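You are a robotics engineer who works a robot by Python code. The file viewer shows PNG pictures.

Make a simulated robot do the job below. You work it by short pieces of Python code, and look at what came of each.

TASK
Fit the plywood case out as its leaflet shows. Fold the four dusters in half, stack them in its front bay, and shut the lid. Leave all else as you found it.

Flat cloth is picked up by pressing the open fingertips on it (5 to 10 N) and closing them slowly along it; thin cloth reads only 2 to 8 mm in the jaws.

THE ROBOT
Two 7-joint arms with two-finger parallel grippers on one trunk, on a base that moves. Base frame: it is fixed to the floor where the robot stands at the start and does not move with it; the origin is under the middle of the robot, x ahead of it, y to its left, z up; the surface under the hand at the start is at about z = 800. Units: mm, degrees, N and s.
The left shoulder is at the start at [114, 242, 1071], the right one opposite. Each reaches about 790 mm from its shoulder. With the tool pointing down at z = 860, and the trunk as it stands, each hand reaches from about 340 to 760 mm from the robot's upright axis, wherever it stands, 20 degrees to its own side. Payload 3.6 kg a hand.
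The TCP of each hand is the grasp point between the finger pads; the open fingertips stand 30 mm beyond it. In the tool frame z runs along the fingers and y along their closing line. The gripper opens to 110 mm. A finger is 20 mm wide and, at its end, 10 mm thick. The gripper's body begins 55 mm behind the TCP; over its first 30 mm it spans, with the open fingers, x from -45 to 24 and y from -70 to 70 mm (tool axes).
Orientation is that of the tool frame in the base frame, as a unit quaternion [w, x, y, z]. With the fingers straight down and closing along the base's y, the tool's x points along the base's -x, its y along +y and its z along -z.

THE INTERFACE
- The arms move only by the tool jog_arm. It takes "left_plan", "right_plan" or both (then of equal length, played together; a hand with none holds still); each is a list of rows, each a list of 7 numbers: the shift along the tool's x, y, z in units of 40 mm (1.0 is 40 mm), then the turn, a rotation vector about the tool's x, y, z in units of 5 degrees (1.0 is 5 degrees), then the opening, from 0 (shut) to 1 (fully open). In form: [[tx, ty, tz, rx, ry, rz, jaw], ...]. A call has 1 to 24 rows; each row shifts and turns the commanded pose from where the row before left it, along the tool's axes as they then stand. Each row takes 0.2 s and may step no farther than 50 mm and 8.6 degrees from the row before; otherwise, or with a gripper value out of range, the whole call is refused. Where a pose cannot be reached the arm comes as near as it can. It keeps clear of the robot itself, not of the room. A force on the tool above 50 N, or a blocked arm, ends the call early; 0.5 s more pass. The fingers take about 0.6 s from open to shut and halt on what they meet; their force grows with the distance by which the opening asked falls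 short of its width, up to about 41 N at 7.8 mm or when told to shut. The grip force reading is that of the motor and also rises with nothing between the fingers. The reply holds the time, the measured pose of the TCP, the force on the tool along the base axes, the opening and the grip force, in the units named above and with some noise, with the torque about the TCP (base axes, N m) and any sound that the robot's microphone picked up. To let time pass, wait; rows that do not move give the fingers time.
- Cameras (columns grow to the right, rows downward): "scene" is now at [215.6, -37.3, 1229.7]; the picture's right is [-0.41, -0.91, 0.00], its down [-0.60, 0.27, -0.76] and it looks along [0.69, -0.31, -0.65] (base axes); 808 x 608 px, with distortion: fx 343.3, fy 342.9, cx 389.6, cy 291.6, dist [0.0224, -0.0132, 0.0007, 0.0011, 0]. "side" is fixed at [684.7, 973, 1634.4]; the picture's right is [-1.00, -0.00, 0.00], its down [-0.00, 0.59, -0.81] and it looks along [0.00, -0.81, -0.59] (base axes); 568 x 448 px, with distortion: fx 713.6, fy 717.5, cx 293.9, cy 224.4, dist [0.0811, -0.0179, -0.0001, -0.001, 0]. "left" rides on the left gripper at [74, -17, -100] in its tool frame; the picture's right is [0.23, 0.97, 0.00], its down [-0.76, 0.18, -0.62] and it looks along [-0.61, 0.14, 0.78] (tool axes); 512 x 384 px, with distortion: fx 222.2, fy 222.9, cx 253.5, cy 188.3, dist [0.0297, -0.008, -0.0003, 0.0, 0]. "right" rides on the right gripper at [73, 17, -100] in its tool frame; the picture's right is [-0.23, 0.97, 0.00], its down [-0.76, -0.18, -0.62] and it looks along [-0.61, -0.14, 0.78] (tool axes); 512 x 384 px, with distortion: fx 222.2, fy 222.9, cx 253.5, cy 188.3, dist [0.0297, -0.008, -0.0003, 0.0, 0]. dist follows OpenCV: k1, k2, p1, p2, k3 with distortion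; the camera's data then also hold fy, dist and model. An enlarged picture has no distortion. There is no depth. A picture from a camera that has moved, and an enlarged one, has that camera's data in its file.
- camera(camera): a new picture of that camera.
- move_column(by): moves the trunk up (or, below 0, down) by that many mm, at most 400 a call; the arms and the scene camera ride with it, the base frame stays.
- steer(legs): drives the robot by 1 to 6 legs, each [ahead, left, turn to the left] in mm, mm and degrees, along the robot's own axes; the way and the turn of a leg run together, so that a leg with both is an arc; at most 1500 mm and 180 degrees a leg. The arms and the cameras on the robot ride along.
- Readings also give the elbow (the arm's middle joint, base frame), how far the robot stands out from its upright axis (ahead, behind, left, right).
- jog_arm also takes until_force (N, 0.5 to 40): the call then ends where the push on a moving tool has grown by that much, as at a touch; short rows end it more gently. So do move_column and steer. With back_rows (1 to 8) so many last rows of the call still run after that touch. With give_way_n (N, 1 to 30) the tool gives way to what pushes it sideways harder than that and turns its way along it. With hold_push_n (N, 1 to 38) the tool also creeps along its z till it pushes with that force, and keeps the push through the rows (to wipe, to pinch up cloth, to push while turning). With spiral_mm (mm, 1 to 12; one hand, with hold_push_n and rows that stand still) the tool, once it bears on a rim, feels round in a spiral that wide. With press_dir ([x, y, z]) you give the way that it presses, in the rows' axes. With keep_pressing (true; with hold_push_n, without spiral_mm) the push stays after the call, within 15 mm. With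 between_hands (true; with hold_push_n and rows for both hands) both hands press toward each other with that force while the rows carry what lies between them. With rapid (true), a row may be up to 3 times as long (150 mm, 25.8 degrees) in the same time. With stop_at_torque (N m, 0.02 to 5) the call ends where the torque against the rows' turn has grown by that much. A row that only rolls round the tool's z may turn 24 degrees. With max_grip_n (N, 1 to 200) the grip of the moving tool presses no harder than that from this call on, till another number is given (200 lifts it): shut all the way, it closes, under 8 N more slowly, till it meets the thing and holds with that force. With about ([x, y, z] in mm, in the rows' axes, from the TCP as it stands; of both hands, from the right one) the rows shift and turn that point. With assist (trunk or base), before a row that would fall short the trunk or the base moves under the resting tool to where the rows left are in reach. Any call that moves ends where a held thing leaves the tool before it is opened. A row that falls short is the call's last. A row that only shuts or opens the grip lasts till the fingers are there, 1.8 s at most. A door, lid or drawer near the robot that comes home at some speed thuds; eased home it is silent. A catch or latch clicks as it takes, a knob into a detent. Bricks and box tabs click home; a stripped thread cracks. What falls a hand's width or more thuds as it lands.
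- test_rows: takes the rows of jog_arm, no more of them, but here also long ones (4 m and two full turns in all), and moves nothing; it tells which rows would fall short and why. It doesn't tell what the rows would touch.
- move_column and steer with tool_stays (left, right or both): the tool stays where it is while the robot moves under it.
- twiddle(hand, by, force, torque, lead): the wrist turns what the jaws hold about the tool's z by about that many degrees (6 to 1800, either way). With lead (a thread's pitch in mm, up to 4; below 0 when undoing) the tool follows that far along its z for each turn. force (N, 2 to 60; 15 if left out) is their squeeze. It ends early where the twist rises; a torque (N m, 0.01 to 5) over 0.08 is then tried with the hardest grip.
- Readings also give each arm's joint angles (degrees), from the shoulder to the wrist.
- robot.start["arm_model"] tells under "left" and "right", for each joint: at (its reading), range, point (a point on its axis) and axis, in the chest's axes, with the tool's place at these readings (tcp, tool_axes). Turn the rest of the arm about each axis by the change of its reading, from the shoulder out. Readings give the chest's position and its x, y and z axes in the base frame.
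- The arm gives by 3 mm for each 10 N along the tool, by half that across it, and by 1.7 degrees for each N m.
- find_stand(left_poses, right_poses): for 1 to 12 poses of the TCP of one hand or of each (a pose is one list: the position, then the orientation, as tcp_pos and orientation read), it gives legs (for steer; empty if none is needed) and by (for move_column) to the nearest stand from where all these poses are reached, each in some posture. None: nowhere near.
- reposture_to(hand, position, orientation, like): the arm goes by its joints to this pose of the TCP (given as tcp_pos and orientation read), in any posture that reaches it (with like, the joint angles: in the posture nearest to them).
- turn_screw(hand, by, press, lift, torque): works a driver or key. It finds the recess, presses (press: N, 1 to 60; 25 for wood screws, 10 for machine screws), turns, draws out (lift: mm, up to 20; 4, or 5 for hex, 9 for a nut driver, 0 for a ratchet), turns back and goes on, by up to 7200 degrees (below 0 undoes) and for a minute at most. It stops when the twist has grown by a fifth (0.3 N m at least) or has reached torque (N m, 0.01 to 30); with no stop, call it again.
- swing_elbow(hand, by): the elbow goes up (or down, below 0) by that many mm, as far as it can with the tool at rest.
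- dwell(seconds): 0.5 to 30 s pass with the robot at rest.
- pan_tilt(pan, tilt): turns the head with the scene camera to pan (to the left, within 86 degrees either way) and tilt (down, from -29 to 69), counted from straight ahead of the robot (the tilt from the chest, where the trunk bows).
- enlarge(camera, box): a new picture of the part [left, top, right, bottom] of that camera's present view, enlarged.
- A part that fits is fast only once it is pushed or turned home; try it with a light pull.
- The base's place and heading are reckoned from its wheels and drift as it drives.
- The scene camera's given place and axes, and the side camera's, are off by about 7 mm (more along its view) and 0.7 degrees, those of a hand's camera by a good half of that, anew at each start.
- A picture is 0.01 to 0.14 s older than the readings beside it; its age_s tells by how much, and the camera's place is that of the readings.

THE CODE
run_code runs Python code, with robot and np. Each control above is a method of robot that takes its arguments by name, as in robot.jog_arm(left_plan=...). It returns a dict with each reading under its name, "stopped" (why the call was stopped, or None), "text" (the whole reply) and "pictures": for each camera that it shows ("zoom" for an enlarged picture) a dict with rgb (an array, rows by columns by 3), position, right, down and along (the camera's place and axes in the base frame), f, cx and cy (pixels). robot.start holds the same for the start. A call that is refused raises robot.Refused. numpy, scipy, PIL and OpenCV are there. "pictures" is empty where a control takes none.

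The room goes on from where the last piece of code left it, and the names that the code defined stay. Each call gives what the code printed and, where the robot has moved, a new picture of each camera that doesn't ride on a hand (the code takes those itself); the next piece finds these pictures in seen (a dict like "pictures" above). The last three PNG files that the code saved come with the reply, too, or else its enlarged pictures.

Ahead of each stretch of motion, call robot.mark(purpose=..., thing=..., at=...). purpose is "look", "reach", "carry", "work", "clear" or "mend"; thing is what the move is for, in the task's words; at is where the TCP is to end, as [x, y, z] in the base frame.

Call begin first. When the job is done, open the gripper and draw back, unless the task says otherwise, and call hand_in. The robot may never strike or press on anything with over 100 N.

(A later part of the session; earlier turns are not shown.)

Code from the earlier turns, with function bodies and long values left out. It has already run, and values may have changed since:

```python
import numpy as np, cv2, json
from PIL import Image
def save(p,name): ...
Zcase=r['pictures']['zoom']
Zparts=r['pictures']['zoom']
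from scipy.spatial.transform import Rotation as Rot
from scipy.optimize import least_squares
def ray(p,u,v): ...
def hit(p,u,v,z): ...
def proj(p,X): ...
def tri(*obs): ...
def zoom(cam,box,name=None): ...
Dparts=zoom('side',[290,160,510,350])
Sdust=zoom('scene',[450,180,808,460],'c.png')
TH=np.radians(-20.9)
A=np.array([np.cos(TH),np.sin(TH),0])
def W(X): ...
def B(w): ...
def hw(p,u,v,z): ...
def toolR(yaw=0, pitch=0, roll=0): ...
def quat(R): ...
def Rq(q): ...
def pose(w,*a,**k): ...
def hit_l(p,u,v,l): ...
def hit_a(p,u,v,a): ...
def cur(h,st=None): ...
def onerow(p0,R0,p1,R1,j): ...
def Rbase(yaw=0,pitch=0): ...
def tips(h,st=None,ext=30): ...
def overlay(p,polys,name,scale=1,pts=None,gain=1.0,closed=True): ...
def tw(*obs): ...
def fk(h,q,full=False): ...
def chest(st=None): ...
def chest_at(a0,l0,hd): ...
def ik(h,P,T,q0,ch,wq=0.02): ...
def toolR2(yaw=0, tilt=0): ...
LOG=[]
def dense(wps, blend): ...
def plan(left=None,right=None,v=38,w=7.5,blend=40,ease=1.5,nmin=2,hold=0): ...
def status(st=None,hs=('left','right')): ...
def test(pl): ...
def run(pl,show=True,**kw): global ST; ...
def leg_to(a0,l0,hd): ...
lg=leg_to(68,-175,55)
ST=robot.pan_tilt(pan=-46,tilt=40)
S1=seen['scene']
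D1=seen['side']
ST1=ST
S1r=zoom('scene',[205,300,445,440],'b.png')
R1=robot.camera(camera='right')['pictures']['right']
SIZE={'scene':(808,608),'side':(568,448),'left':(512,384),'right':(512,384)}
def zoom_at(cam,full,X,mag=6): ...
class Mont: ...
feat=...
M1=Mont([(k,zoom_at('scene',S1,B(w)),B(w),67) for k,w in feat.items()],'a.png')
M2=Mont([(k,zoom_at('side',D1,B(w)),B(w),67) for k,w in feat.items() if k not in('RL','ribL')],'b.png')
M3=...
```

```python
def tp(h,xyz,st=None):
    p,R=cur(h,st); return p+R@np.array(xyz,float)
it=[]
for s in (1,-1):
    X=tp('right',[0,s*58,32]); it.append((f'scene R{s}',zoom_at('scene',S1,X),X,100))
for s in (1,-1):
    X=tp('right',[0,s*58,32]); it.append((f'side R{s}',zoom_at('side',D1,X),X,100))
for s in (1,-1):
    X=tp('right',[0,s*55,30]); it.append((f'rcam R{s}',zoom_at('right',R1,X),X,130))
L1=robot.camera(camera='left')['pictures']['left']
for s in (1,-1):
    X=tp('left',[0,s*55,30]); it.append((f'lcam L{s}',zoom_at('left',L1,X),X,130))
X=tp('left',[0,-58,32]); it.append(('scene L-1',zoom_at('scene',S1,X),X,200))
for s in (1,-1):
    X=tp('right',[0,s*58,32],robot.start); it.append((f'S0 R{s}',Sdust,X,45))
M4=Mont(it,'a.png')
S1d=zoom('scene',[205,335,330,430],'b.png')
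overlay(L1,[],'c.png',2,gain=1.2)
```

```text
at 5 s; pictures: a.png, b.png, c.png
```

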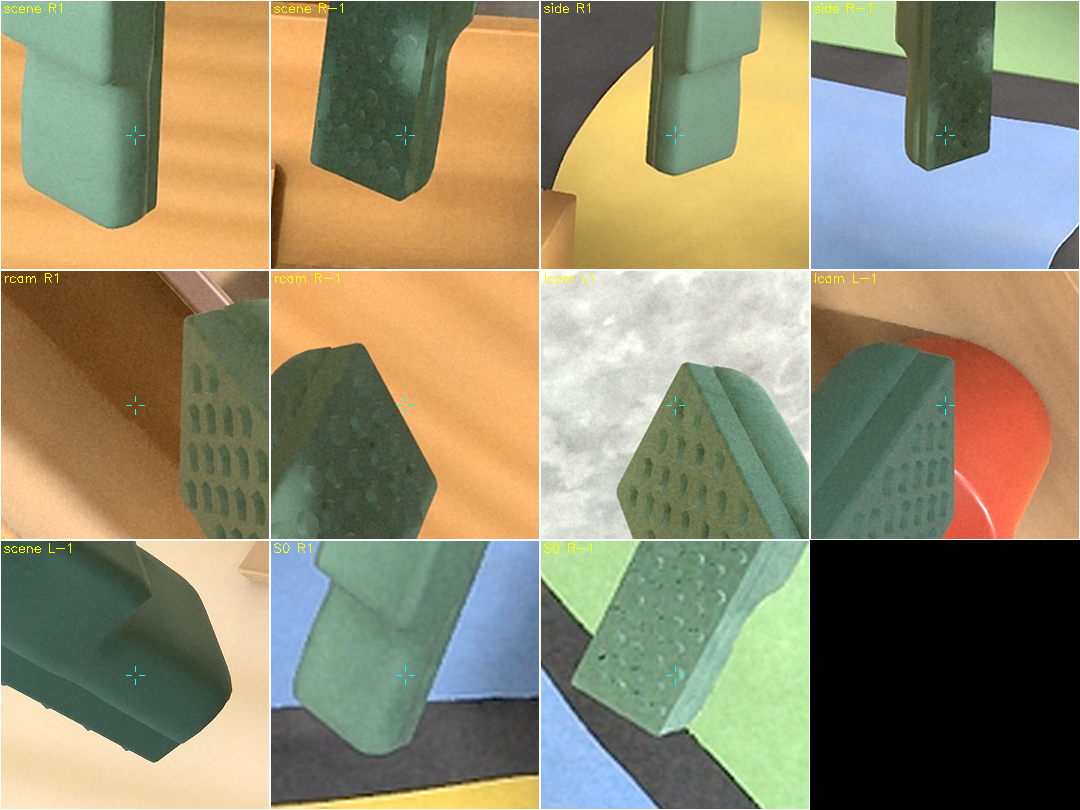

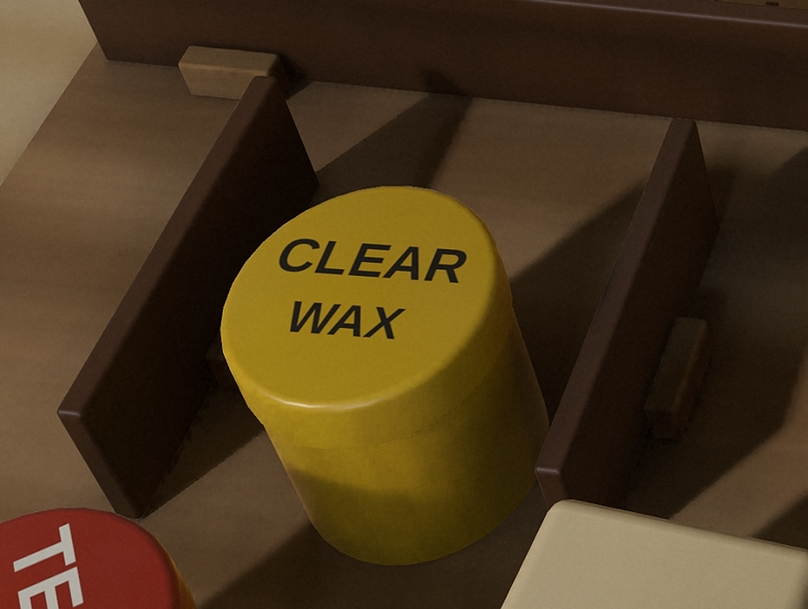

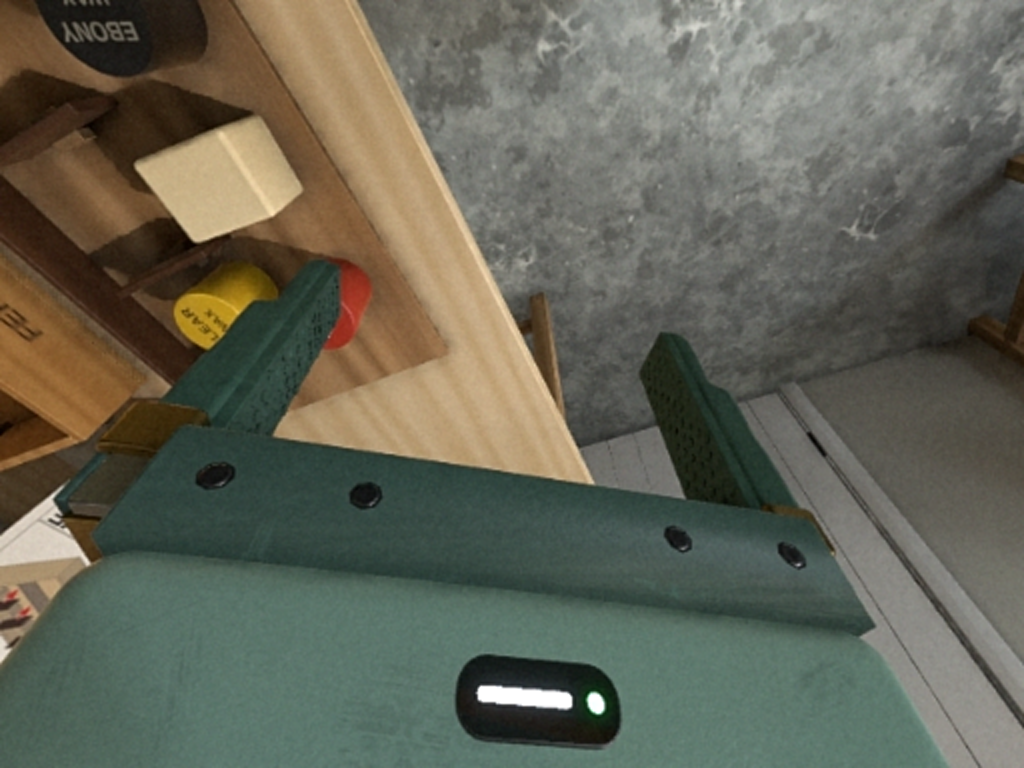

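```python
OBS=[]  # (point, cam, stand, pose key or None, (pic,u,v), sigma px-angle)
POSES={'r0':('right',robot.start),'r1':('right',ST1),'l0':('left',robot.start),'l1':('left',ST1)}
def ob(pt,cam,stand,o,pose=None,sig=0.0008): OBS.append((pt,cam,stand,pose,o,sig))
for k,xy in dict(FL=(83,179),FR=(388,156),RR=(643,123),RL=(911,141),railR=(112,420),railL=(343,485),d3rear=(648,424),d3front=(944,436)).items(): ob(k,'scene',1,M1(*xy))
for k,uv in dict(d1rear=(263,76),d1front=(69,413),d2rear=(684,119),d2front=(547,471)).items(): ob(k,'scene',1,(S1d,*uv))
for k,xy in dict(FL=(142,148),FR=(416,139),RR=(640,137),railR=(940,137),railL=(182,423),d3rear=(406,402),d3front=(683,398),d1rear=(950,463),d1front=(155,724)).items(): ob(k,'side',0,M2(*xy),sig=0.0004)
ob('d2rear','side',0,(Dparts,221,179),sig=0.001)
for k,xy in dict(FR=(317,77),RR=(564,204),railR=(946,153),d3rear=(178,438)).items(): ob(k,'right',1,M3(*xy),'r1',0.0015)
for k,uv in dict(FL=(44,402),FR=(761,376),RR=(643,125),RL=(121,140)).items(): ob(k,'scene',0,(Zcase,*uv),sig=0.002)
for k,uv in dict(railR=(657,53),d3rear=(535,112),d3front=(553,268),d2rear=(336,125),d1rear=(131,140)).items(): ob(k,'scene',0,(Zparts,*uv),sig=0.002)
pside=zoom('side',[395,30,490,125])
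ob(('r1',-1,-1),'scene',1,M4(310,162)); ob(('r1',1,-1),'scene',1,M4(401,201)); ob(('r1',1,1),'scene',1,M4(157,207))
ob(('r1',-1,-1),'side',0,M4(928,171),sig=0.0004); ob(('r1',1,-1),'side',0,M4(990,153),sig=0.0004); ob(('r1',-1,1),'side',0,M4(646,162),sig=0.0004)
for k,xy in {(1,1):(184,316),(-1,1):(178,495),(1,-1):(361,342),(-1,-1):(438,485)}.items(): ob(('r1',*k),'right',1,M4(*xy),'r1',0.002)
for k,xy in {(1,1):(684,361),(-1,1):(616,492),(1,-1):(955,357),(-1,-1):(955,520)}.items(): ob(('l1',*k),'left',1,M4(*xy),'l1',0.002)
ob(('l1',1,-1),'scene',1,M4(155,763),sig=0.002)
ob(('r0',-1,-1),'scene',0,M4(571,686),sig=0.0015); ob(('r0',1,-1),'scene',0,M4(661,737),sig=0.0015)
ob(('r0',-1,-1),'side',0,(pside,230/1.5,374/1.5),sig=0.0006); ob(('r0',1,-1),'side',0,(pside,298/1.5,375/1.5),sig=0.0006)
PSTAND={'r0':0,'l0':0,'r1':1,'l1':1}
STANDS={0:robot.start,1:ST1}
INIT={k:B(w) for k,w in feat.items()}; INIT['d2rear']=B([536,108,845]); INIT['d2front']=B([448,108,845])
EXTRA=[]
def rv(x): return Rot.from_rotvec(np.radians(x)).as_matrix()
def camaxes(p): return np.stack([p['right'],p['down'],p['along']],1)
def bundle(verbose=True):
    names=sorted({o[0] for o in OBS if isinstance(o[0],str)}); idx={}; x0=[]; sg=[]
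    def add(k,v,s): idx[k]=slice(len(x0),len(x0)+len(v)); x0.extend(v); sg.extend(s)
    for c,f in (('scene',1),('side',1),('right',.6),('left',.6)): add(('cam',c),[0]*6,np.array([4,4,7,.45,.45,.45])*f)
    for k in POSES: add(('pose',k),[0]*6,[2,2,2,.2,.2,.2])
    for k in STANDS: add(('stand',k),[0]*3,[3,3,.4] if k else [1e-3]*3)
    add('pad',[10,0,30],[.5,.5,1.0])
    for n in names: add(n,list(INIT.get(n,B([600,0,850]))),[1e5]*3)
    x0=np.array(x0,float); sg=np.array(sg,float)
    rays=[(camaxes(o[4][0]),)+ray(*o[4]) for o in OBS]
    def stT(x,s):
        e=x[idx[('stand',s)]]; b=np.r_[STANDS[s]['robot x, y, heading'][:2],0]; R=rv([0,0,e[2]]); return R,b+np.r_[e[:2],0]-R@b
    def poT(x,k):
        e=x[idx[('pose',k)]]; p,_=cur(*POSES[k]); R=rv(e[3:]); return R,p+e[:3]-R@p
    def f(x,detail=False):
        res=[]; det=[]; sT={s:stT(x,s) for s in STANDS}; pT={k:poT(x,k) for k in POSES}
        cE={c:(x[idx[('cam',c)]][:3],rv(x[idx[('cam',c)]][3:])) for c in ('scene','side','right','left')}
        for (pt,cam,stand,pose,o,sig),(C,org,d) in zip(OBS,rays):
            if isinstance(pt,str): X=x[idx[pt]]
            else:
                h,st=POSES[pt[0]]; pad=x[idx['pad']]
                X=tp(h,[pt[1]*pad[0],pt[2]*(st[h+'_finger_gap']/2+pad[1]),pad[2]],st)
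                R,t=pT[pt[0]]; X=R@X+t; R,t=sT[PSTAND[pt[0]]]; X=R@X+t
            org=org+C@cE[cam][0]; d=C@cE[cam][1]@C.T@d
            if pose: R,t=pT[pose]; org=R@org+t; d=R@d
            R,t=sT[stand]; org=R@org+t; d=R@d
            v=X-org; dist=np.linalg.norm(v); e=np.cross(d,v)/dist
            res.extend(e/sig); det.append((pt,cam,stand,round(np.linalg.norm(e)*dist,2)))
        if detail: return det
        for g in EXTRA: res.extend(g({n:x[idx[n]] for n in names}))
        return np.r_[res,(x-x0)/sg]
    s=least_squares(f,x0,x_scale='jac'); x=s.x
    out={k:x[v] for k,v in idx.items()}
    if verbose:
        print('cost',s.cost)
        for k,v in out.items(): print(k,np.round(W(v),1) if k in names else np.round(v,2).tolist())
        print([d for d in f(x,True) if d[3]>0.6])
    return out
EXTRA.append(lambda P:[(P[a][2]-P[b][2])/0.3 for a,b in (('FL','FR'),('FL','RR'),('FL','RL'),('railR','railL'),('d3rear','d3front'),('d3rear','d1rear'),('d1rear','d1front'),('d2rear','d2front'),('d2rear','d1rear'))])
CAL=bundle()
```

```text
cost 27.265040376930056
('cam', 'scene') [3.14, -6.61, -6.16, 0.08, 0.23, 0.41]
('cam', 'side') [-2.68, -0.7, -1.81, 0.33, 0.0, 0.34]
('cam', 'right') [-1.36, -1.58, 5.16, 0.04, -0.16, -0.24]
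('cam', 'left') [0.98, -2.18, -7.2, 0.09, 0.04, 0.11]
('pose', 'r0') [-0.78, 0.81, -1.32, 0.02, 0.01, -0.0]
('pose', 'r1') [-2.06, 1.1, -0.42, -0.18, -0.09, 0.28]
('pose', 'l0') [0.0, 0.0, -0.0, 0.0, -0.0, -0.0]
('pose', 'l1') [1.67, -1.14, -0.08, -0.01, -0.01, 0.01]
('stand', 0) [-0.0, 0.0, 0.0]
('stand', 1) [1.61, -1.68, -0.32]
pad [9.76, 0.58, 30.14]
FL [640.9 196.5 890.9]
FR [ 640.  -160.1  890.9]
RL [928.5 196.4 890.9]
RR [ 927.8 -161.2  890.9]
d1front [447.  207.6 850.4]
d1rear [535.7 210.  850.3]
d2front [449.1 108.2 850.1]
d2rear [538.1 110.2 850.1]
d3front [451.    8.5 850.2]
d3rear [540.1  10.3 850.3]
railL [567.8 278.9 850.4]
railR [574.7 -57.7 850.4]
[('d2rear', 'side', 0, np.float64(3.1)), ('FL', 'scene', 0, np.float64(3.14)), ('FR', 'scene', 0, np.float64(1.19)), ('RR', 'scene', 0, np.float64(2.63)), ('RL', 'scene', 0, np.float64(1.74)), ('d3rear', 'scene', 0, np.float64(0.74)), ('d3front', 'scene', 0, np.float64(0.82)), ('d1rear', 'scene', 0, np.float64(0.83))]
at 5 s; pictures: 093_zoom.png
```

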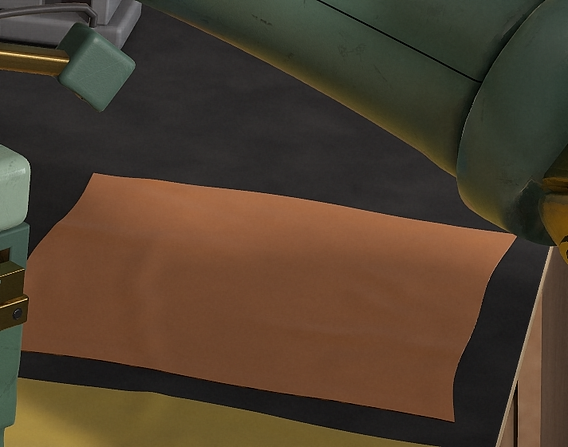

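```python
OBS[:]=[o for o in OBS if not((o[1]=='scene' and o[2]==0 and o[0] in('FL','FR','RR','RL')) or (o[0]=='d2rear' and o[1]=='side'))]
CAL=bundle()
CURSTAND=1
def standT(s):
    e=CAL[('stand',s)]; b=np.r_[STANDS[s]['robot x, y, heading'][:2],0]; R=rv([0,0,e[2]]); return R,b+np.r_[e[:2],0]-R@b
def told(X,s=None):
    R,t=standT(CURSTAND if s is None else s); return R.T@(np.array(X)-t)
def fix(p,cam):
    # corrected camera, in the told frame of the present stand
    q=dict(p); C=camaxes(p); e=CAL[('cam',cam)]; C2=C@rv(e[3:]); o=p['position']+C@e[:3]
    if cam=='side':
        R,t=standT(CURSTAND); o=R.T@(o-t); C2=R.T@C2
    q['position']=o; q['right'],q['down'],q['along']=C2.T; return q
PT={k:W(told(v)) for k,v in CAL.items() if isinstance(k,str) and k!='pad'}
for k,v in PT.items(): print(k,v)
d=PT['railL']-PT['railR']; print('rail yaw',np.degrees(np.arctan2(-d[0],d[1])),np.linalg.norm(d))
d=PT['FL']+PT['RL']-PT['FR']-PT['RR']; print('case yaw',np.degrees(np.arctan2(-d[0],d[1])))
d=PT['RR']+PT['RL']-PT['FR']-PT['FL']; print('case yaw',np.degrees(np.arctan2(d[1],d[0])))
s1=fix(S1r,'scene')
print('rail ribs',[hit_a(s1,u,v,PT['railR'][0]+8-4*i).tolist() for i,(u,v) in enumerate([(552,202),(370,184),(194,167)])],[hit_a(s1,u,v,PT['railR'][0]+8-4*i).tolist() for i,(u,v) in enumerate([(587,206),(403,187),(227,171)])])
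print('rail bottom',hit_a(s1,751,288,PT['railR'][0]-3),hit_a(s1,52,218,PT['railL'][0]-3))
```

```text
cost 16.450367640833747
('cam', 'scene') [3.07, -7.21, -6.15, -0.01, 0.24, 0.46]
('cam', 'side') [-1.77, -0.38, -1.86, 0.31, -0.01, 0.23]
('cam', 'right') [-1.41, -1.56, 5.13, 0.05, -0.14, -0.23]
('cam', 'left') [0.98, -2.19, -7.2, 0.09, 0.04, 0.11]
('pose', 'r0') [-0.91, 0.72, -1.52, 0.02, 0.01, -0.01]
('pose', 'r1') [-2.18, 1.03, -0.51, -0.15, -0.06, 0.26]
('pose', 'l0') [-0.0, -0.0, -0.0, 0.0, -0.0, 0.0]
('pose', 'l1') [1.95, -0.93, 0.16, -0.01, -0.01, 0.01]
('stand', 0) [-0.0, 0.0, 0.0]
('stand', 1) [1.28, -2.39, -0.19]
pad [9.76, 0.59, 30.15]
FL [639.8 197.  890.7]
FR [ 639.6 -159.7  890.7]
RL [927.4 197.  890.7]
RR [ 927.2 -160.2  890.7]
d1front [446.1 207.7 850.6]
d1rear [534.8 210.2 850.6]
d2front [448.2 108.3 850.6]
d2rear [537.  110.1 850.6]
d3front [450.4   8.7 850.4]
d3rear [539.3  10.5 850.5]
railL [566.7 279.3 850.4]
railR [574.1 -57.4 850.4]
[('d3front', 'scene', 0, np.float64(0.89)), ('d1rear', 'scene', 0, np.float64(0.66)), (('r0', -1, -1), 'scene', 0, np.float64(0.65))]
FL [636.5 200.7 890.7]
FR [ 637.5 -156.   890.7]
RL [924.2 201.6 890.7]
RR [ 925.1 -155.5  890.7]
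d1front [442.8 210.8 850.6]
d1rear [531.5 213.5 850.6]
d2front [445.2 111.3 850.6]
d2rear [534.  113.5 850.6]
d3front [447.7  11.7 850.4]
d3rear [536.7  13.9 850.5]
railL [563.2 282.7 850.4]
railR [571.7 -54.  850.4]
rail yaw 1.4498329217291368 336.7861052356637
case yaw 0.1575506247015524
case yaw 0.13727347448351976
rail ribs [[579.7, 37.8, 843.3], [575.7, 122.4, 845.8], [571.7, 206.0, 848.0]] [[579.7, 21.5, 843.4], [575.7, 106.6, 846.4], [571.7, 189.8, 847.9]]
rail bottom [568.7 -55.8 813. ] [560.2 283.  812.1]
at 5 s; pictures: none, as the robot has not moved
```

```python
def rob(p,R=None):
    b=ST['robot x, y, heading']; Rz=rv([0,0,b[2]]); P=Rz@np.array(p,float)+np.r_[b[:2],0]
    return P if R is None else (P,Rz@R)
def mark(purpose,thing,w): robot.mark(purpose=purpose,thing=thing,at=[float(x) for x in B(w)])
g=np.array([568.2,84.3,855])
pl=plan(left=[(*rob([380,200,1061],Rbase(-50)),0.7),(*rob([380,240,1060],Rbase(-70)),0.5)],right=[(B(g+[4,-10,95]),toolR2(91.45),0.3),(B(g+[0,0,48]),toolR2(91.45),0.27)])
if test(pl):
    mark('reach','long divider',g); run(pl)
R2=robot.camera(camera='right')['pictures']['right']; ST2=ST
r2=fix(R2,'right')
rl=[B(PT['railL']),B(PT['railR'])]
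overlay(r2,[[rl[0]+(rl[1]-rl[0])*t+s*3*A for t in np.linspace(0.1,0.95,20)] for s in(1,-1)],'a.png',2,closed=False,gain=1.3)
```

```text
11 rows: every row is in reach
>> ["left joints allow a turn about the tool's z of: [200.0, -140.0]", "right joints allow a turn about the tool's z of: [140.0, -260.0]"]
left W [  81.9  276.5 1059.4] z [0.004, -0.004, -1.0] y [0.259, 0.966, -0.003] F [ 0.  -0.1  0. ] M [0.0, -0.01, 0.0] gap 54.2 grip 0.1 q [156.0, 58.0, -110.0, 128.0, 164.0, -116.0, 34.0] elbow [-204.  306. 1210.]
right W [568.2  84.4 903.4] z [0.001, -0.003, -1.0] y [-1.0, -0.028, -0.0] F [-0.2  0.2  0. ] M [-0.02, -0.03, 0.0] gap 28.9 grip 0.1 q [122.0, 56.0, -106.0, 112.0, 129.0, -102.0, 50.0] elbow [ 638. -195. 1120.]
t 8.1 base W [  62.2 -172. ] 55.1 chest [ 119.7  -92.2 1076.1] stopped None
left joints allow a turn about the tool's z of [200.0, -140.0]
right joints allow a turn about the tool's z of [140.0, -260.0]
at 8 s; pictures: scene, side, a.png
```

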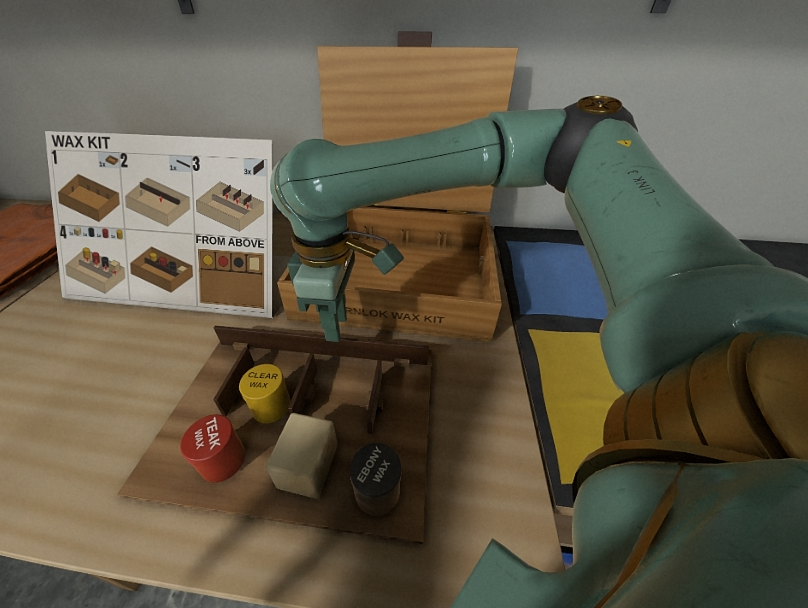

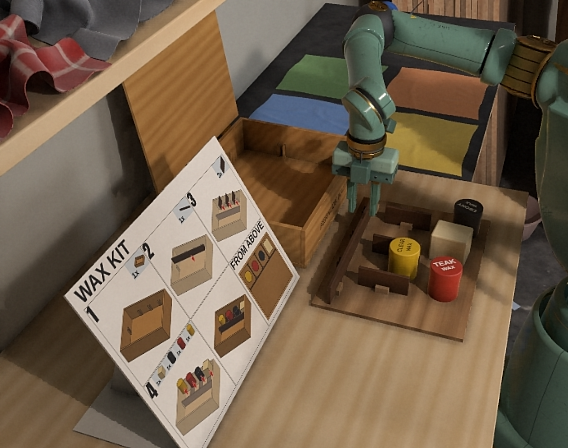

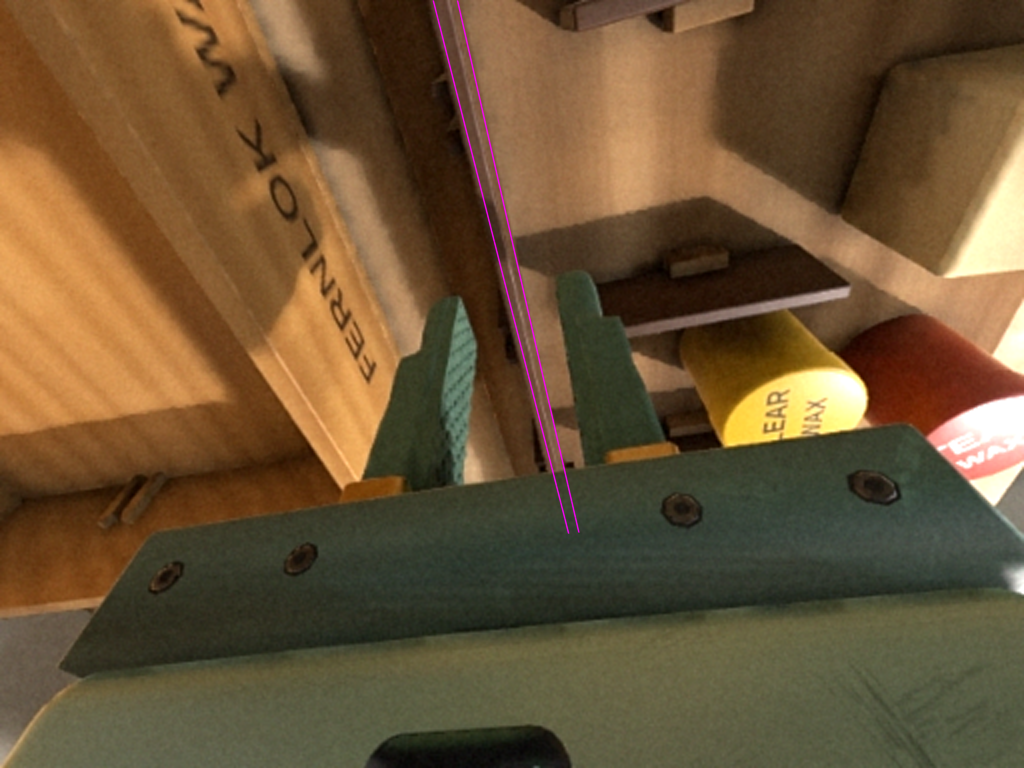

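```python
S2=seen['scene']; D2=seen['side']
z=zoom('right',[200,0,330,240]); r2z=fix(z,'right')
overlay(r2z,[[rl[0]+(rl[1]-rl[0])*t+s*3*A for t in np.linspace(0.1,0.95,20)] for s in(1,-1)],'a.png',2,closed=False,gain=1.6)
s2=fix(S2,'scene'); d2=fix(D2,'side')
it=[]
for i,l in enumerate((107,23,-62)):
    X=B([912,l,846]); it.append((f'rear rib{i}',fix(zoom_at('scene',s2,X),'scene'),X,67))
X=B([826,-144,846]); it.append(('ribR',fix(zoom_at('scene',s2,X),'scene'),X,67))
X=B([826,-144,846]); it.append(('ribR side',fix(zoom_at('side',d2,X),'side'),X,67))
X=B([826,-144,812]); it.append(('ribR side foot',fix(zoom_at('side',d2,X),'side'),X,67))
X=B([826,-144,812]); it.append(('ribR foot',fix(zoom_at('scene',s2,X),'scene'),X,67))
X=B([912,23,812]); it.append(('rear rib foot',fix(zoom_at('scene',s2,X),'scene'),X,67))
for s in (1,-1):
    X=tp('right',[-10,s*15,30]); it.append((f'side R{s}',fix(zoom_at('side',d2,X),'side'),X,67))
for s in (1,-1):
    X=tp('right',[10,s*15,30]); it.append((f'scene R{s}',fix(zoom_at('scene',s2,X),'scene'),X,67))
M5=Mont(it,'b.png')
```

```text
at 8 s; pictures: a.png, b.png
```

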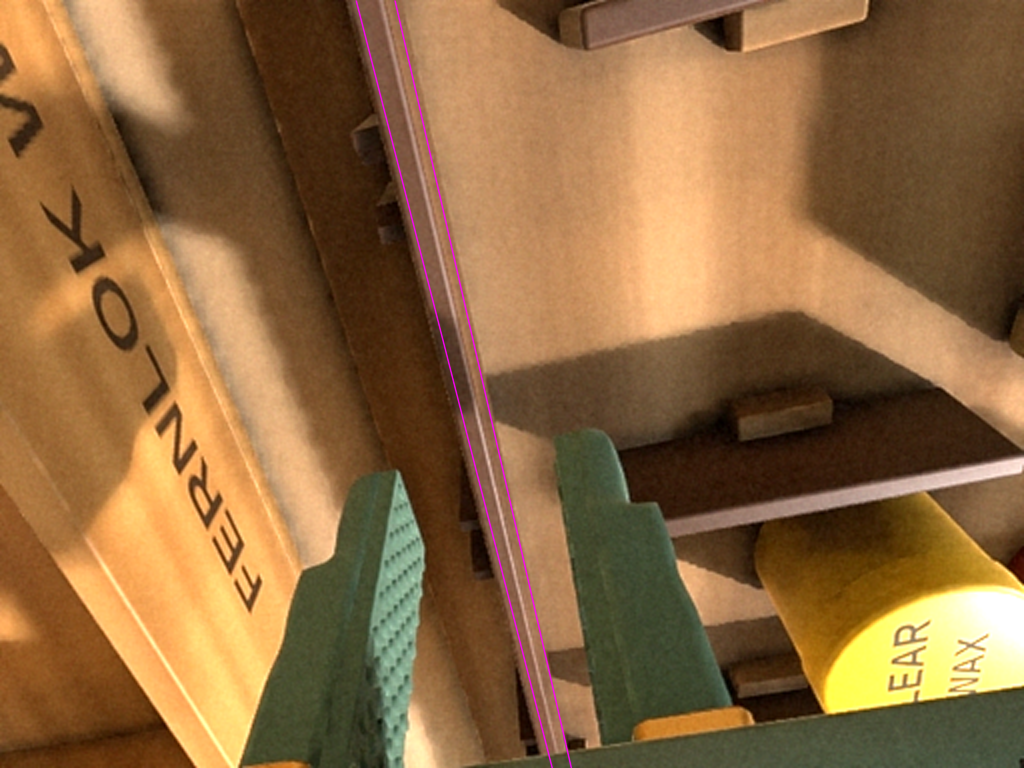

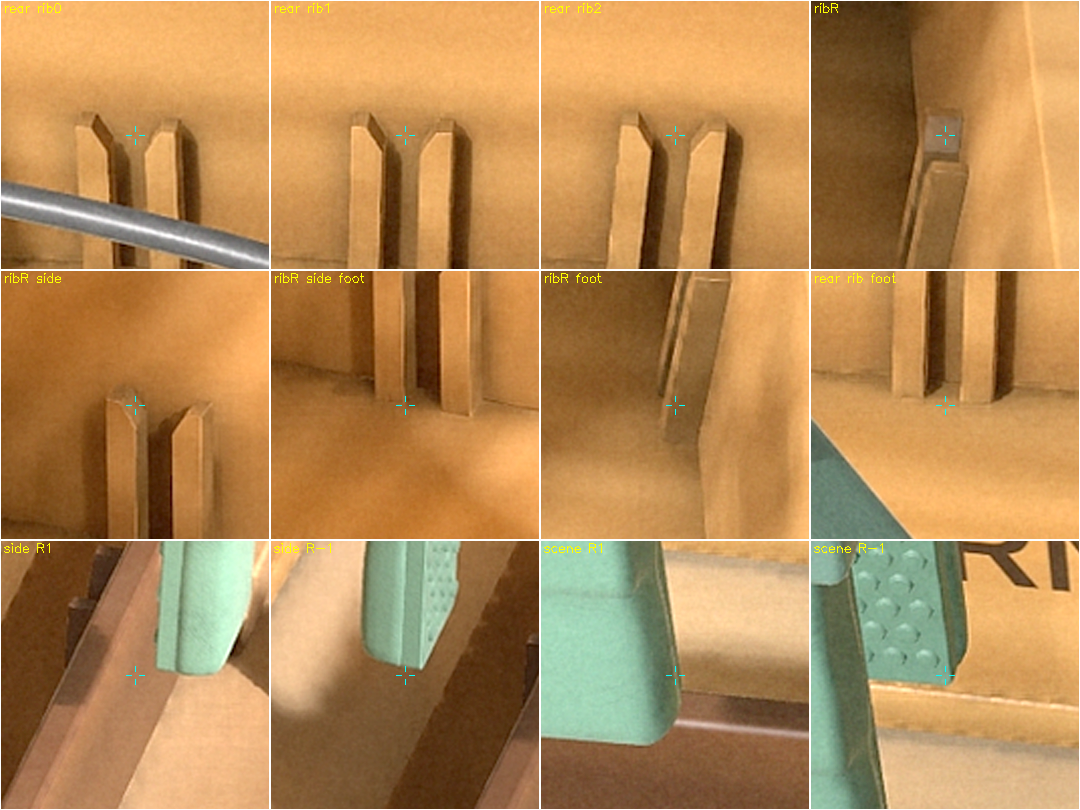

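```python
def raw(o,cam):
    # undo fix() on an observation
    p,u,v=o; q=dict(p); C2=camaxes(p); org=p['position']; e=CAL[('cam',cam)]
    if cam=='side':
        R,t=standT(CURSTAND); org=R@org+t; C2=R@C2
    C=C2@rv(e[3:]).T; q['position']=org-C@e[:3]; q['right'],q['down'],q['along']=C.T; return q,u,v
POSES['r2']=('right',ST2); PSTAND['r2']=1
ob(('r2',-1,1),'side',0,raw(M5(156,668),'side'),sig=0.0004); ob(('r2',-1,-1),'side',0,raw(M5(422,668),'side'),sig=0.0004)
ob(('r2',1,-1),'scene',1,raw(M5(950,685),'scene'))
for k,uv in {(1,-1):(397,470),(-1,-1):(425,547),(1,1):(555,436)}.items(): ob(('r2',*k),'right',1,(z,uv[0]/2-.25,uv[1]/2-.25),'r2',0.002)
ob('d3rear','right',1,(z,584/2,30/2),'r2',0.003)
ob('d2front','right',1,(R2,849/2,290/2),'r2',0.004)
# right wall slot: middle between the two rib tops, inner faces
ob('slotR','scene',1,raw(M5(926,140),'scene'),sig=0.002); ob('slotR','side',0,raw(M5(154,403),'side'),sig=0.0006)
ob('slotR','right',1,M3(630,452),'r1',0.002)
INIT['slotR']=B([826,-144,846])
CAL=bundle()
PT={k:W(told(v)) for k,v in CAL.items() if isinstance(k,str) and k!='pad'}
print({k:v.round(1).tolist() for k,v in PT.items()})
r2z=fix(z,'right')
print([hw(r2z,u/2-.25,v/2-.25,850.4).tolist() for u,v in [(353,0),(380,0),(540,745),(552,745),(455,400),(476,400)]])
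```

```text
cost 23.277835234742938
('cam', 'scene') [2.68, -7.13, -6.28, 0.03, 0.26, 0.48]
('cam', 'side') [-3.1, -0.12, -4.81, 0.3, -0.01, 0.25]
('cam', 'right') [-1.94, -1.39, 4.49, 0.03, -0.02, -0.23]
('cam', 'left') [0.97, -2.13, -7.9, 0.1, 0.04, 0.11]
('pose', 'r0') [-0.49, 0.43, -1.73, 0.02, 0.01, -0.0]
('pose', 'r1') [-1.27, 0.89, -0.78, -0.14, -0.05, 0.22]
('pose', 'l0') [0.0, -0.0, -0.0, 0.0, -0.0, 0.0]
('pose', 'l1') [1.87, -0.45, 0.43, -0.01, -0.01, 0.02]
('pose', 'r2') [-1.6, -0.55, 0.11, 0.01, 0.0, 0.08]
('stand', 0) [-0.0, 0.0, 0.0]
('stand', 1) [1.22, -2.73, -0.18]
pad [9.75, 0.87, 30.25]
FL [640.9 197.6 890.1]
FR [ 640.7 -160.1  890.1]
RL [929.7 197.5 890.1]
RR [ 928.9 -160.5  890.1]
d1front [446.8 208.3 849.9]
d1rear [535.7 210.8 849.9]
d2front [448.9 108.7 849.9]
d2rear [537.8 110.5 849.9]
d3front [450.9   8.8 849.8]
d3rear [539.9  10.7 849.9]
railL [567.7 280.  849.7]
railR [575.  -57.5 849.7]
slotR [ 824.4 -145.1  848.3]
[('d3front', 'scene', 0, np.float64(0.95)), ('d1rear', 'scene', 0, np.float64(0.64)), (('r0', -1, -1), 'scene', 0, np.float64(0.63)), (('r0', -1, -1), 'side', 0, np.float64(0.64)), ('slotR', 'scene', 1, np.float64(0.63))]
{'FL': [637.6, 201.5, 890.1], 'FR': [638.6, -156.1, 890.1], 'RL': [926.4, 202.4, 890.1], 'RR': [926.8, -155.6, 890.1], 'd1front': [443.4, 211.7, 849.9], 'd1rear': [532.3, 214.4, 849.9], 'd2front': [445.8, 112.0, 849.9], 'd2rear': [534.8, 114.1, 849.9], 'd3front': [448.2, 12.2, 849.8], 'd3rear': [537.2, 14.3, 849.9], 'railL': [564.1, 283.8, 849.7], 'railR': [572.5, -53.7, 849.7], 'slotR': [822.2, -140.6, 848.3]}
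[[574.0, 4.3, 850.4], [569.7, 5.2, 850.4], [570.5, 188.5, 850.4], [566.8, 189.2, 850.4], [572.3, 72.6, 850.4], [567.9, 73.5, 850.4]]
at 8 s; pictures: none, as the robot has not moved
```

```python
g=np.array([570.0,84.3,855]); Rr=toolR2(91.3)
mark('reach','long divider',g)
pl=plan(right=[(B(g+[0,0,25]),Rr,0.25),(B(g),Rr,0.2)],v=20,blend=10)
pl['right_plan']+=[[0,0,0,0,0,0,0.0]]
run(pl)
def brief(st=None,hs=('right',)): status(st,hs)
```

```text
>> ["right joints allow a turn about the tool's z of: [140.0, -230.0]"]
right W [569.5  84.4 855.6] z [-0.001, 0.006, -1.0] y [-1.0, -0.019, 0.001] F [0.4 0.4 0.1] M [-0.03, -0.01, 0.01] gap 5.1 grip 41.3 q [115.0, 56.0, -107.0, 112.0, 120.0, -95.0, 48.0] elbow [ 641. -193. 1096.]
t 9.7 base W [  62.2 -172. ] 55.1 chest [ 119.7  -92.3 1076.1] stopped None
right joints allow a turn about the tool's z of [140.0, -230.0]
at 10 s; pictures: scene, side
```

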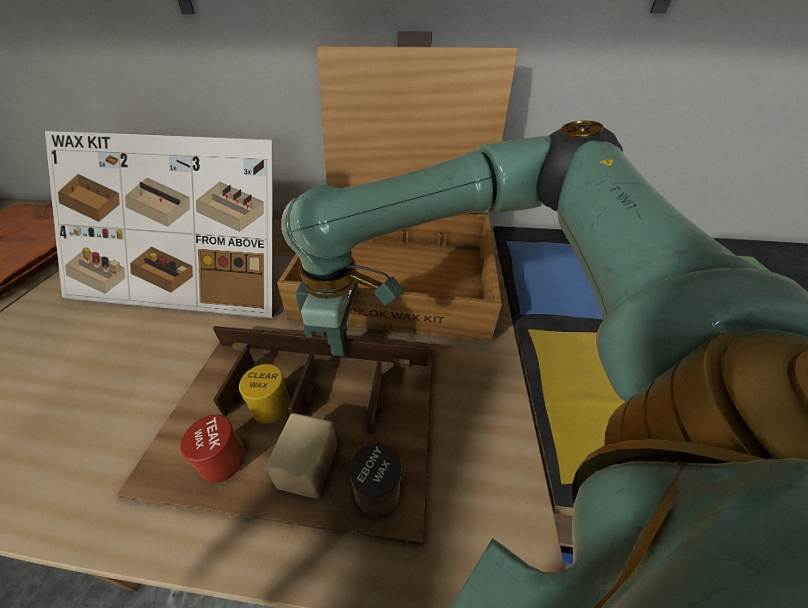

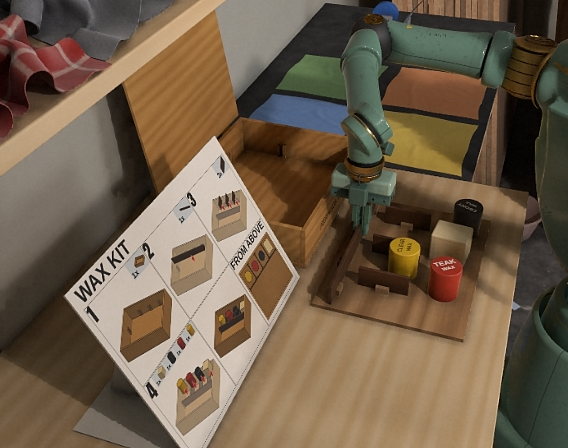

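```python
STg=ST; pg,Rg=cur('right'); g=W(pg)
Rp=rv([0,0,-1.3])@Rg
t=np.array([822.5,-7.7,856.0])
mark('carry','long divider',t)
pl=plan(right=[(B(g+[0,0,45]),Rg),(B([585,20,958]),Rp),(B([760,-7.7,958]),Rp),(B(t+[0,0,86]),Rp)],v=32,blend=[22,50,40],ease=2.5,hold=1)
if test(pl): run(pl)
S3=seen['scene']
```

```text
15 rows: every row is in reach
>> ["right joints allow a turn about the tool's z of: [140.0, -260.0]", 'stopped in row 6 (right hand): the held thing left the tool; the commanded pose is now the measured one']
STOPPED stopped in row 6 (right hand): the held thing left the tool; the commanded pose is now the measured one
right W [598.2  25.5 950.5] z [-0.002, 0.004, -1.0] y [-1.0, -0.002, 0.002] F [-0.   0.3 -0.4] M [-0.05, 0.0, 0.0] gap 0.0 grip 31.4 q [130.0, 68.0, -106.0, 116.0, 138.0, -112.0, 50.0] elbow [ 634. -262. 1124.]
t 11.2 base W [  62.2 -172. ] 55.1 chest [ 119.9  -92.4 1076.1] stopped stopped in row 6 (right hand): the held thing left the tool; the commanded pose is now the measured one
right joints allow a turn about the tool's z of [140.0, -260.0]
stopped in row 6 (right hand) the held thing left the tool; the commanded pose is now the measured one
at 11 s; pictures: scene, side
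```

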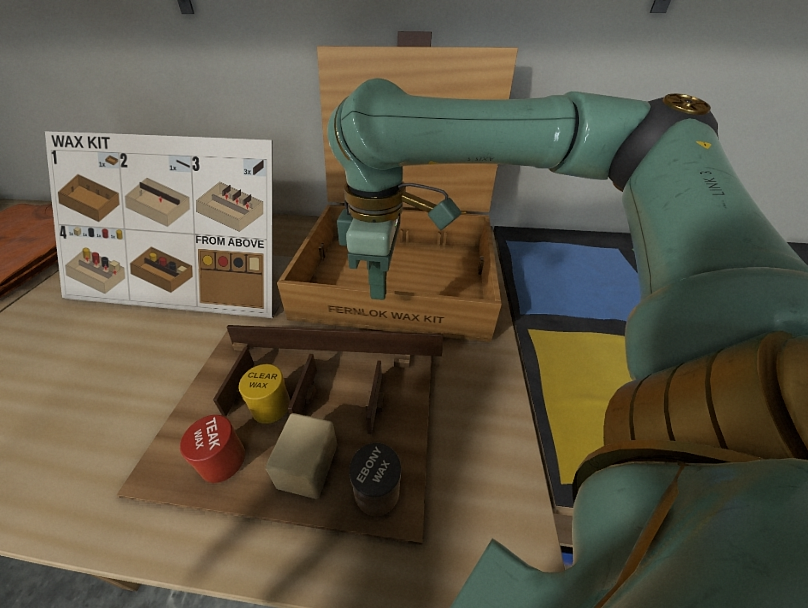

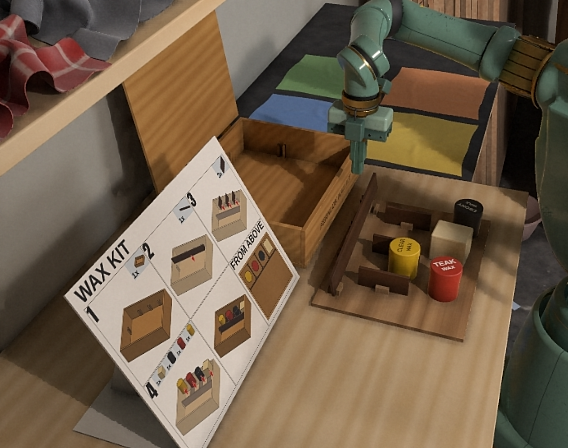

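```python
S3=seen['scene']; D3=seen['side']
S3r=zoom('scene',[205,300,455,400],'a.png')
D3r=zoom('side',[295,160,435,320],'b.png')
R3=robot.camera(camera='right')['pictures']['right']; overlay(R3,[],'c.png',2,gain=1.4)
print(LOG[-1]['text']); print(np.round(pl['right_plan'][:7],3).tolist())
```

```text
time_s: 11.2
left_tcp_pos: [175.3, 228.9, 1059.4]
left_orientation: [0.002, 0.308, 0.951, -0.003]
left_contact_force: [0.2, 0.1, -0.2]
left_moment: [-0.03, 0.02, 0.0]
left_finger_gap: 54.2
left_grip_force: 0.1
left_joint angles: [156.3, 58.5, -109.6, 127.7, 163.9, -115.6, 34.3]
left_elbow: [-80.8, 360.1, 1210.0]
right_tcp_pos: [567.9, -189.6, 950.5]
right_orientation: [0.001, -0.568, 0.823, 0.002]
right_contact_force: [0.1, 0.3, -0.4]
right_moment: [-0.05, 0.02, 0.0]
right_finger_gap: 0.0
right_grip_force: 31.4
right_joint angles: [129.8, 67.8, -105.7, 116.3, 138.1, -112.5, 49.5]
right_elbow: [498.8, -471.0, 1124.1]
right joints allow a turn about the tool's z of: [140.0, -260.0]
trunk travel left (down, up): [-190.0, 573.0]
robot x, y, heading: [-3.3, -182.9, 34.2]
stands out: [520.0, 310.0, 560.0, 590.0]
chest position: [79.0, -129.1, 1076.1]
chest axes: [[0.7959, 0.5448, -0.2641], [-0.5648, 0.8252, 0.0002], [0.2181, 0.149, 0.9645]]
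head pan, tilt: [-45.9, 40.0]
stopped in row 6 (right hand): the held thing left the tool; the commanded pose is now the measured one
[[-0.001, 0.0, -0.156, 0.0, 0.0, 0.0, 0.0], [-0.002, 0.0, -0.468, 0.0, 0.0, 0.0, 0.0], [0.237, -0.053, -0.687, 0.0, -0.0, 0.021, 0.0], [0.558, -0.125, -0.53, 0.001, -0.0, 0.108, 0.0], [0.54, -0.306, -0.458, 0.0, -0.0, 0.08, 0.0], [0.355, -0.642, -0.238, 0.0, -0.0, 0.051, 0.0], [0.153, -0.763, -0.034, 0.0, 0.0, 0.0, 0.0]]
at 11 s; pictures: a.png, b.png, c.png
```

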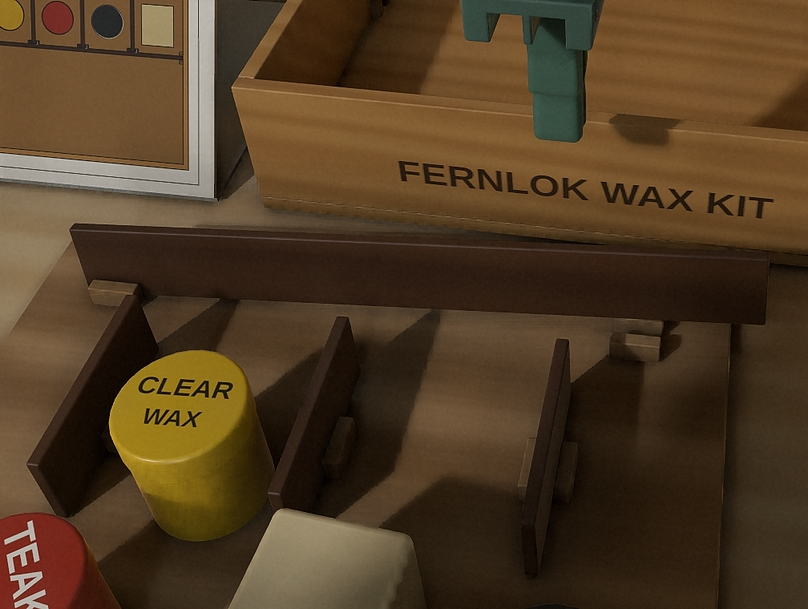

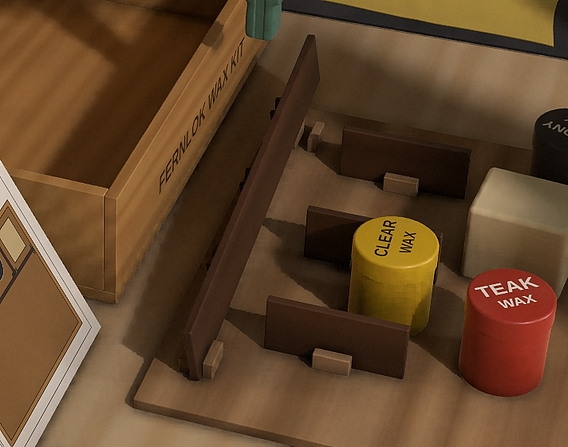

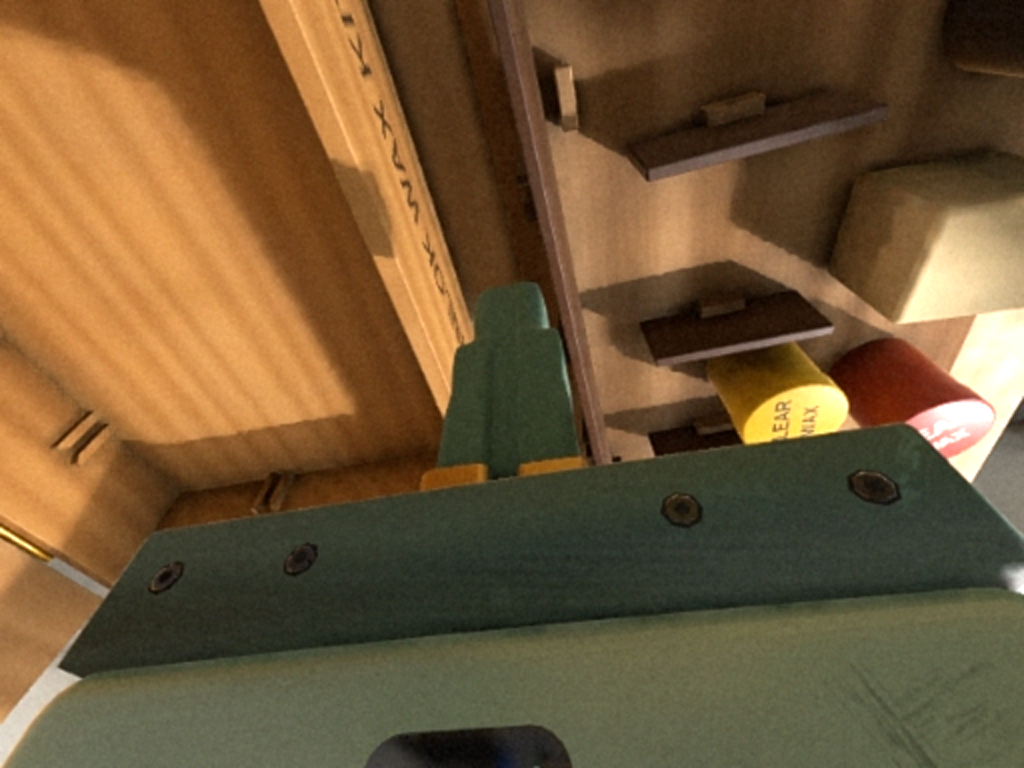

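```python
s3=fix(S3,'scene'); d3=fix(D3,'side'); s3r=fix(S3r,'scene'); d3r=fix(D3r,'side')
XL,_=tri((s3r,72,227),(d3r,188,334)); XR,_=tri((s3r,768,255),(d3r,311,35)); print(W(XL),W(XR),_)
it=[('L',fix(zoom_at('scene',s3,XL),'scene'),XL,67),('R',fix(zoom_at('scene',s3,XR),'scene'),XR,67),('L',fix(zoom_at('side',d3,XL),'side'),XL,67),('R',fix(zoom_at('side',d3,XR),'side'),XR,67)]
for X in (XL-[0,0,30],XR-[0,0,38]+B([0,45,0])):
    it+=[('foot',fix(zoom_at('scene',s3,X),'scene'),X,160),('foot',fix(zoom_at('side',d3,X),'side'),X,130)]
M6=Mont(it,'a.png')
```

```text
[568.3 263.9 849.1] [586.5 -72.  864.9] [0.2, 0.2]
at 11 s; pictures: a.png
```

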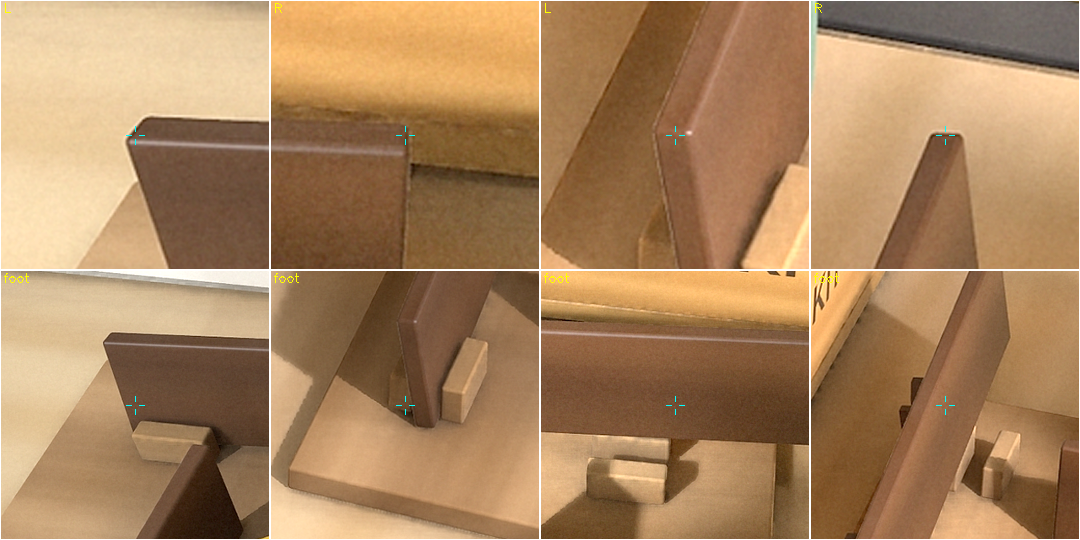

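```python
XL,e=tri(M6(137,129),M6(671,131)); XR,e2=tri(M6(408,138),M6(946,133)); print(W(XL),W(XR),e,e2)
XL=W(XL);XR=W(XR); mid=(XL+XR)/2
slope=np.degrees(np.arctan2(XR[2]-XL[2],XL[1]-XR[1])); yaw=np.degrees(np.arctan2(XR[0]-XL[0],XL[1]-XR[1])); print(mid,slope,yaw)
# tool square to the divider: fingers lean to the right, as its right end is higher
Rr=toolR2(90+yaw,-slope); zt=W(Rr[:,2]); print(zt.round(3).tolist(), zt@(XR-XL))
g=mid+np.array([-3.3+1.3+2.5,1.0,0])
print(g)
pl=plan(right=[(B(g-zt*70),Rr,0.3),(B(g-zt*45),Rr,0.3)],v=28,blend=20,hold=1)
if test(pl):
    mark('mend','long divider',g); run(pl)
z=fix(zoom('right',[200,60,330,240]),'right')
overlay(z,[[B(XL+(XR-XL)*t+s*np.array([3,0,0])) for t in np.linspace(0.1,0.95,20)] for s in(1,-1)],'a.png',2,closed=False,gain=1.6)
```

```text
[569.  263.8 849.6] [586.4 -72.5 864.9] [0.0, 0.0] [0.2, 0.2]
[577.7  95.7 857.2] 2.6047813036426617 2.965414782506653
[0.002, -0.045, -0.999] 0.02049382860082399
[578.2  96.7 857.2]
7 rows: every row is in reach
>> ["right joints allow a turn about the tool's z of: [140.0, -260.0]"]
right W [577.6  98.6 902.6] z [0.004, -0.048, -0.999] y [-0.999, -0.051, -0.002] F [-0.1 -0.1 -0.2] M [0.02, 0.01, 0.01] gap 33.5 grip 0.1 q [120.0, 52.0, -105.0, 106.0, 131.0, -105.0, 48.0] elbow [ 636. -175. 1118.]
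t 12.7 base W [  62.2 -172. ] 55.1 chest [ 119.7  -92.3 1076.1] stopped None
right joints allow a turn about the tool's z of [140.0, -260.0]
at 13 s; pictures: scene, side, a.png
```

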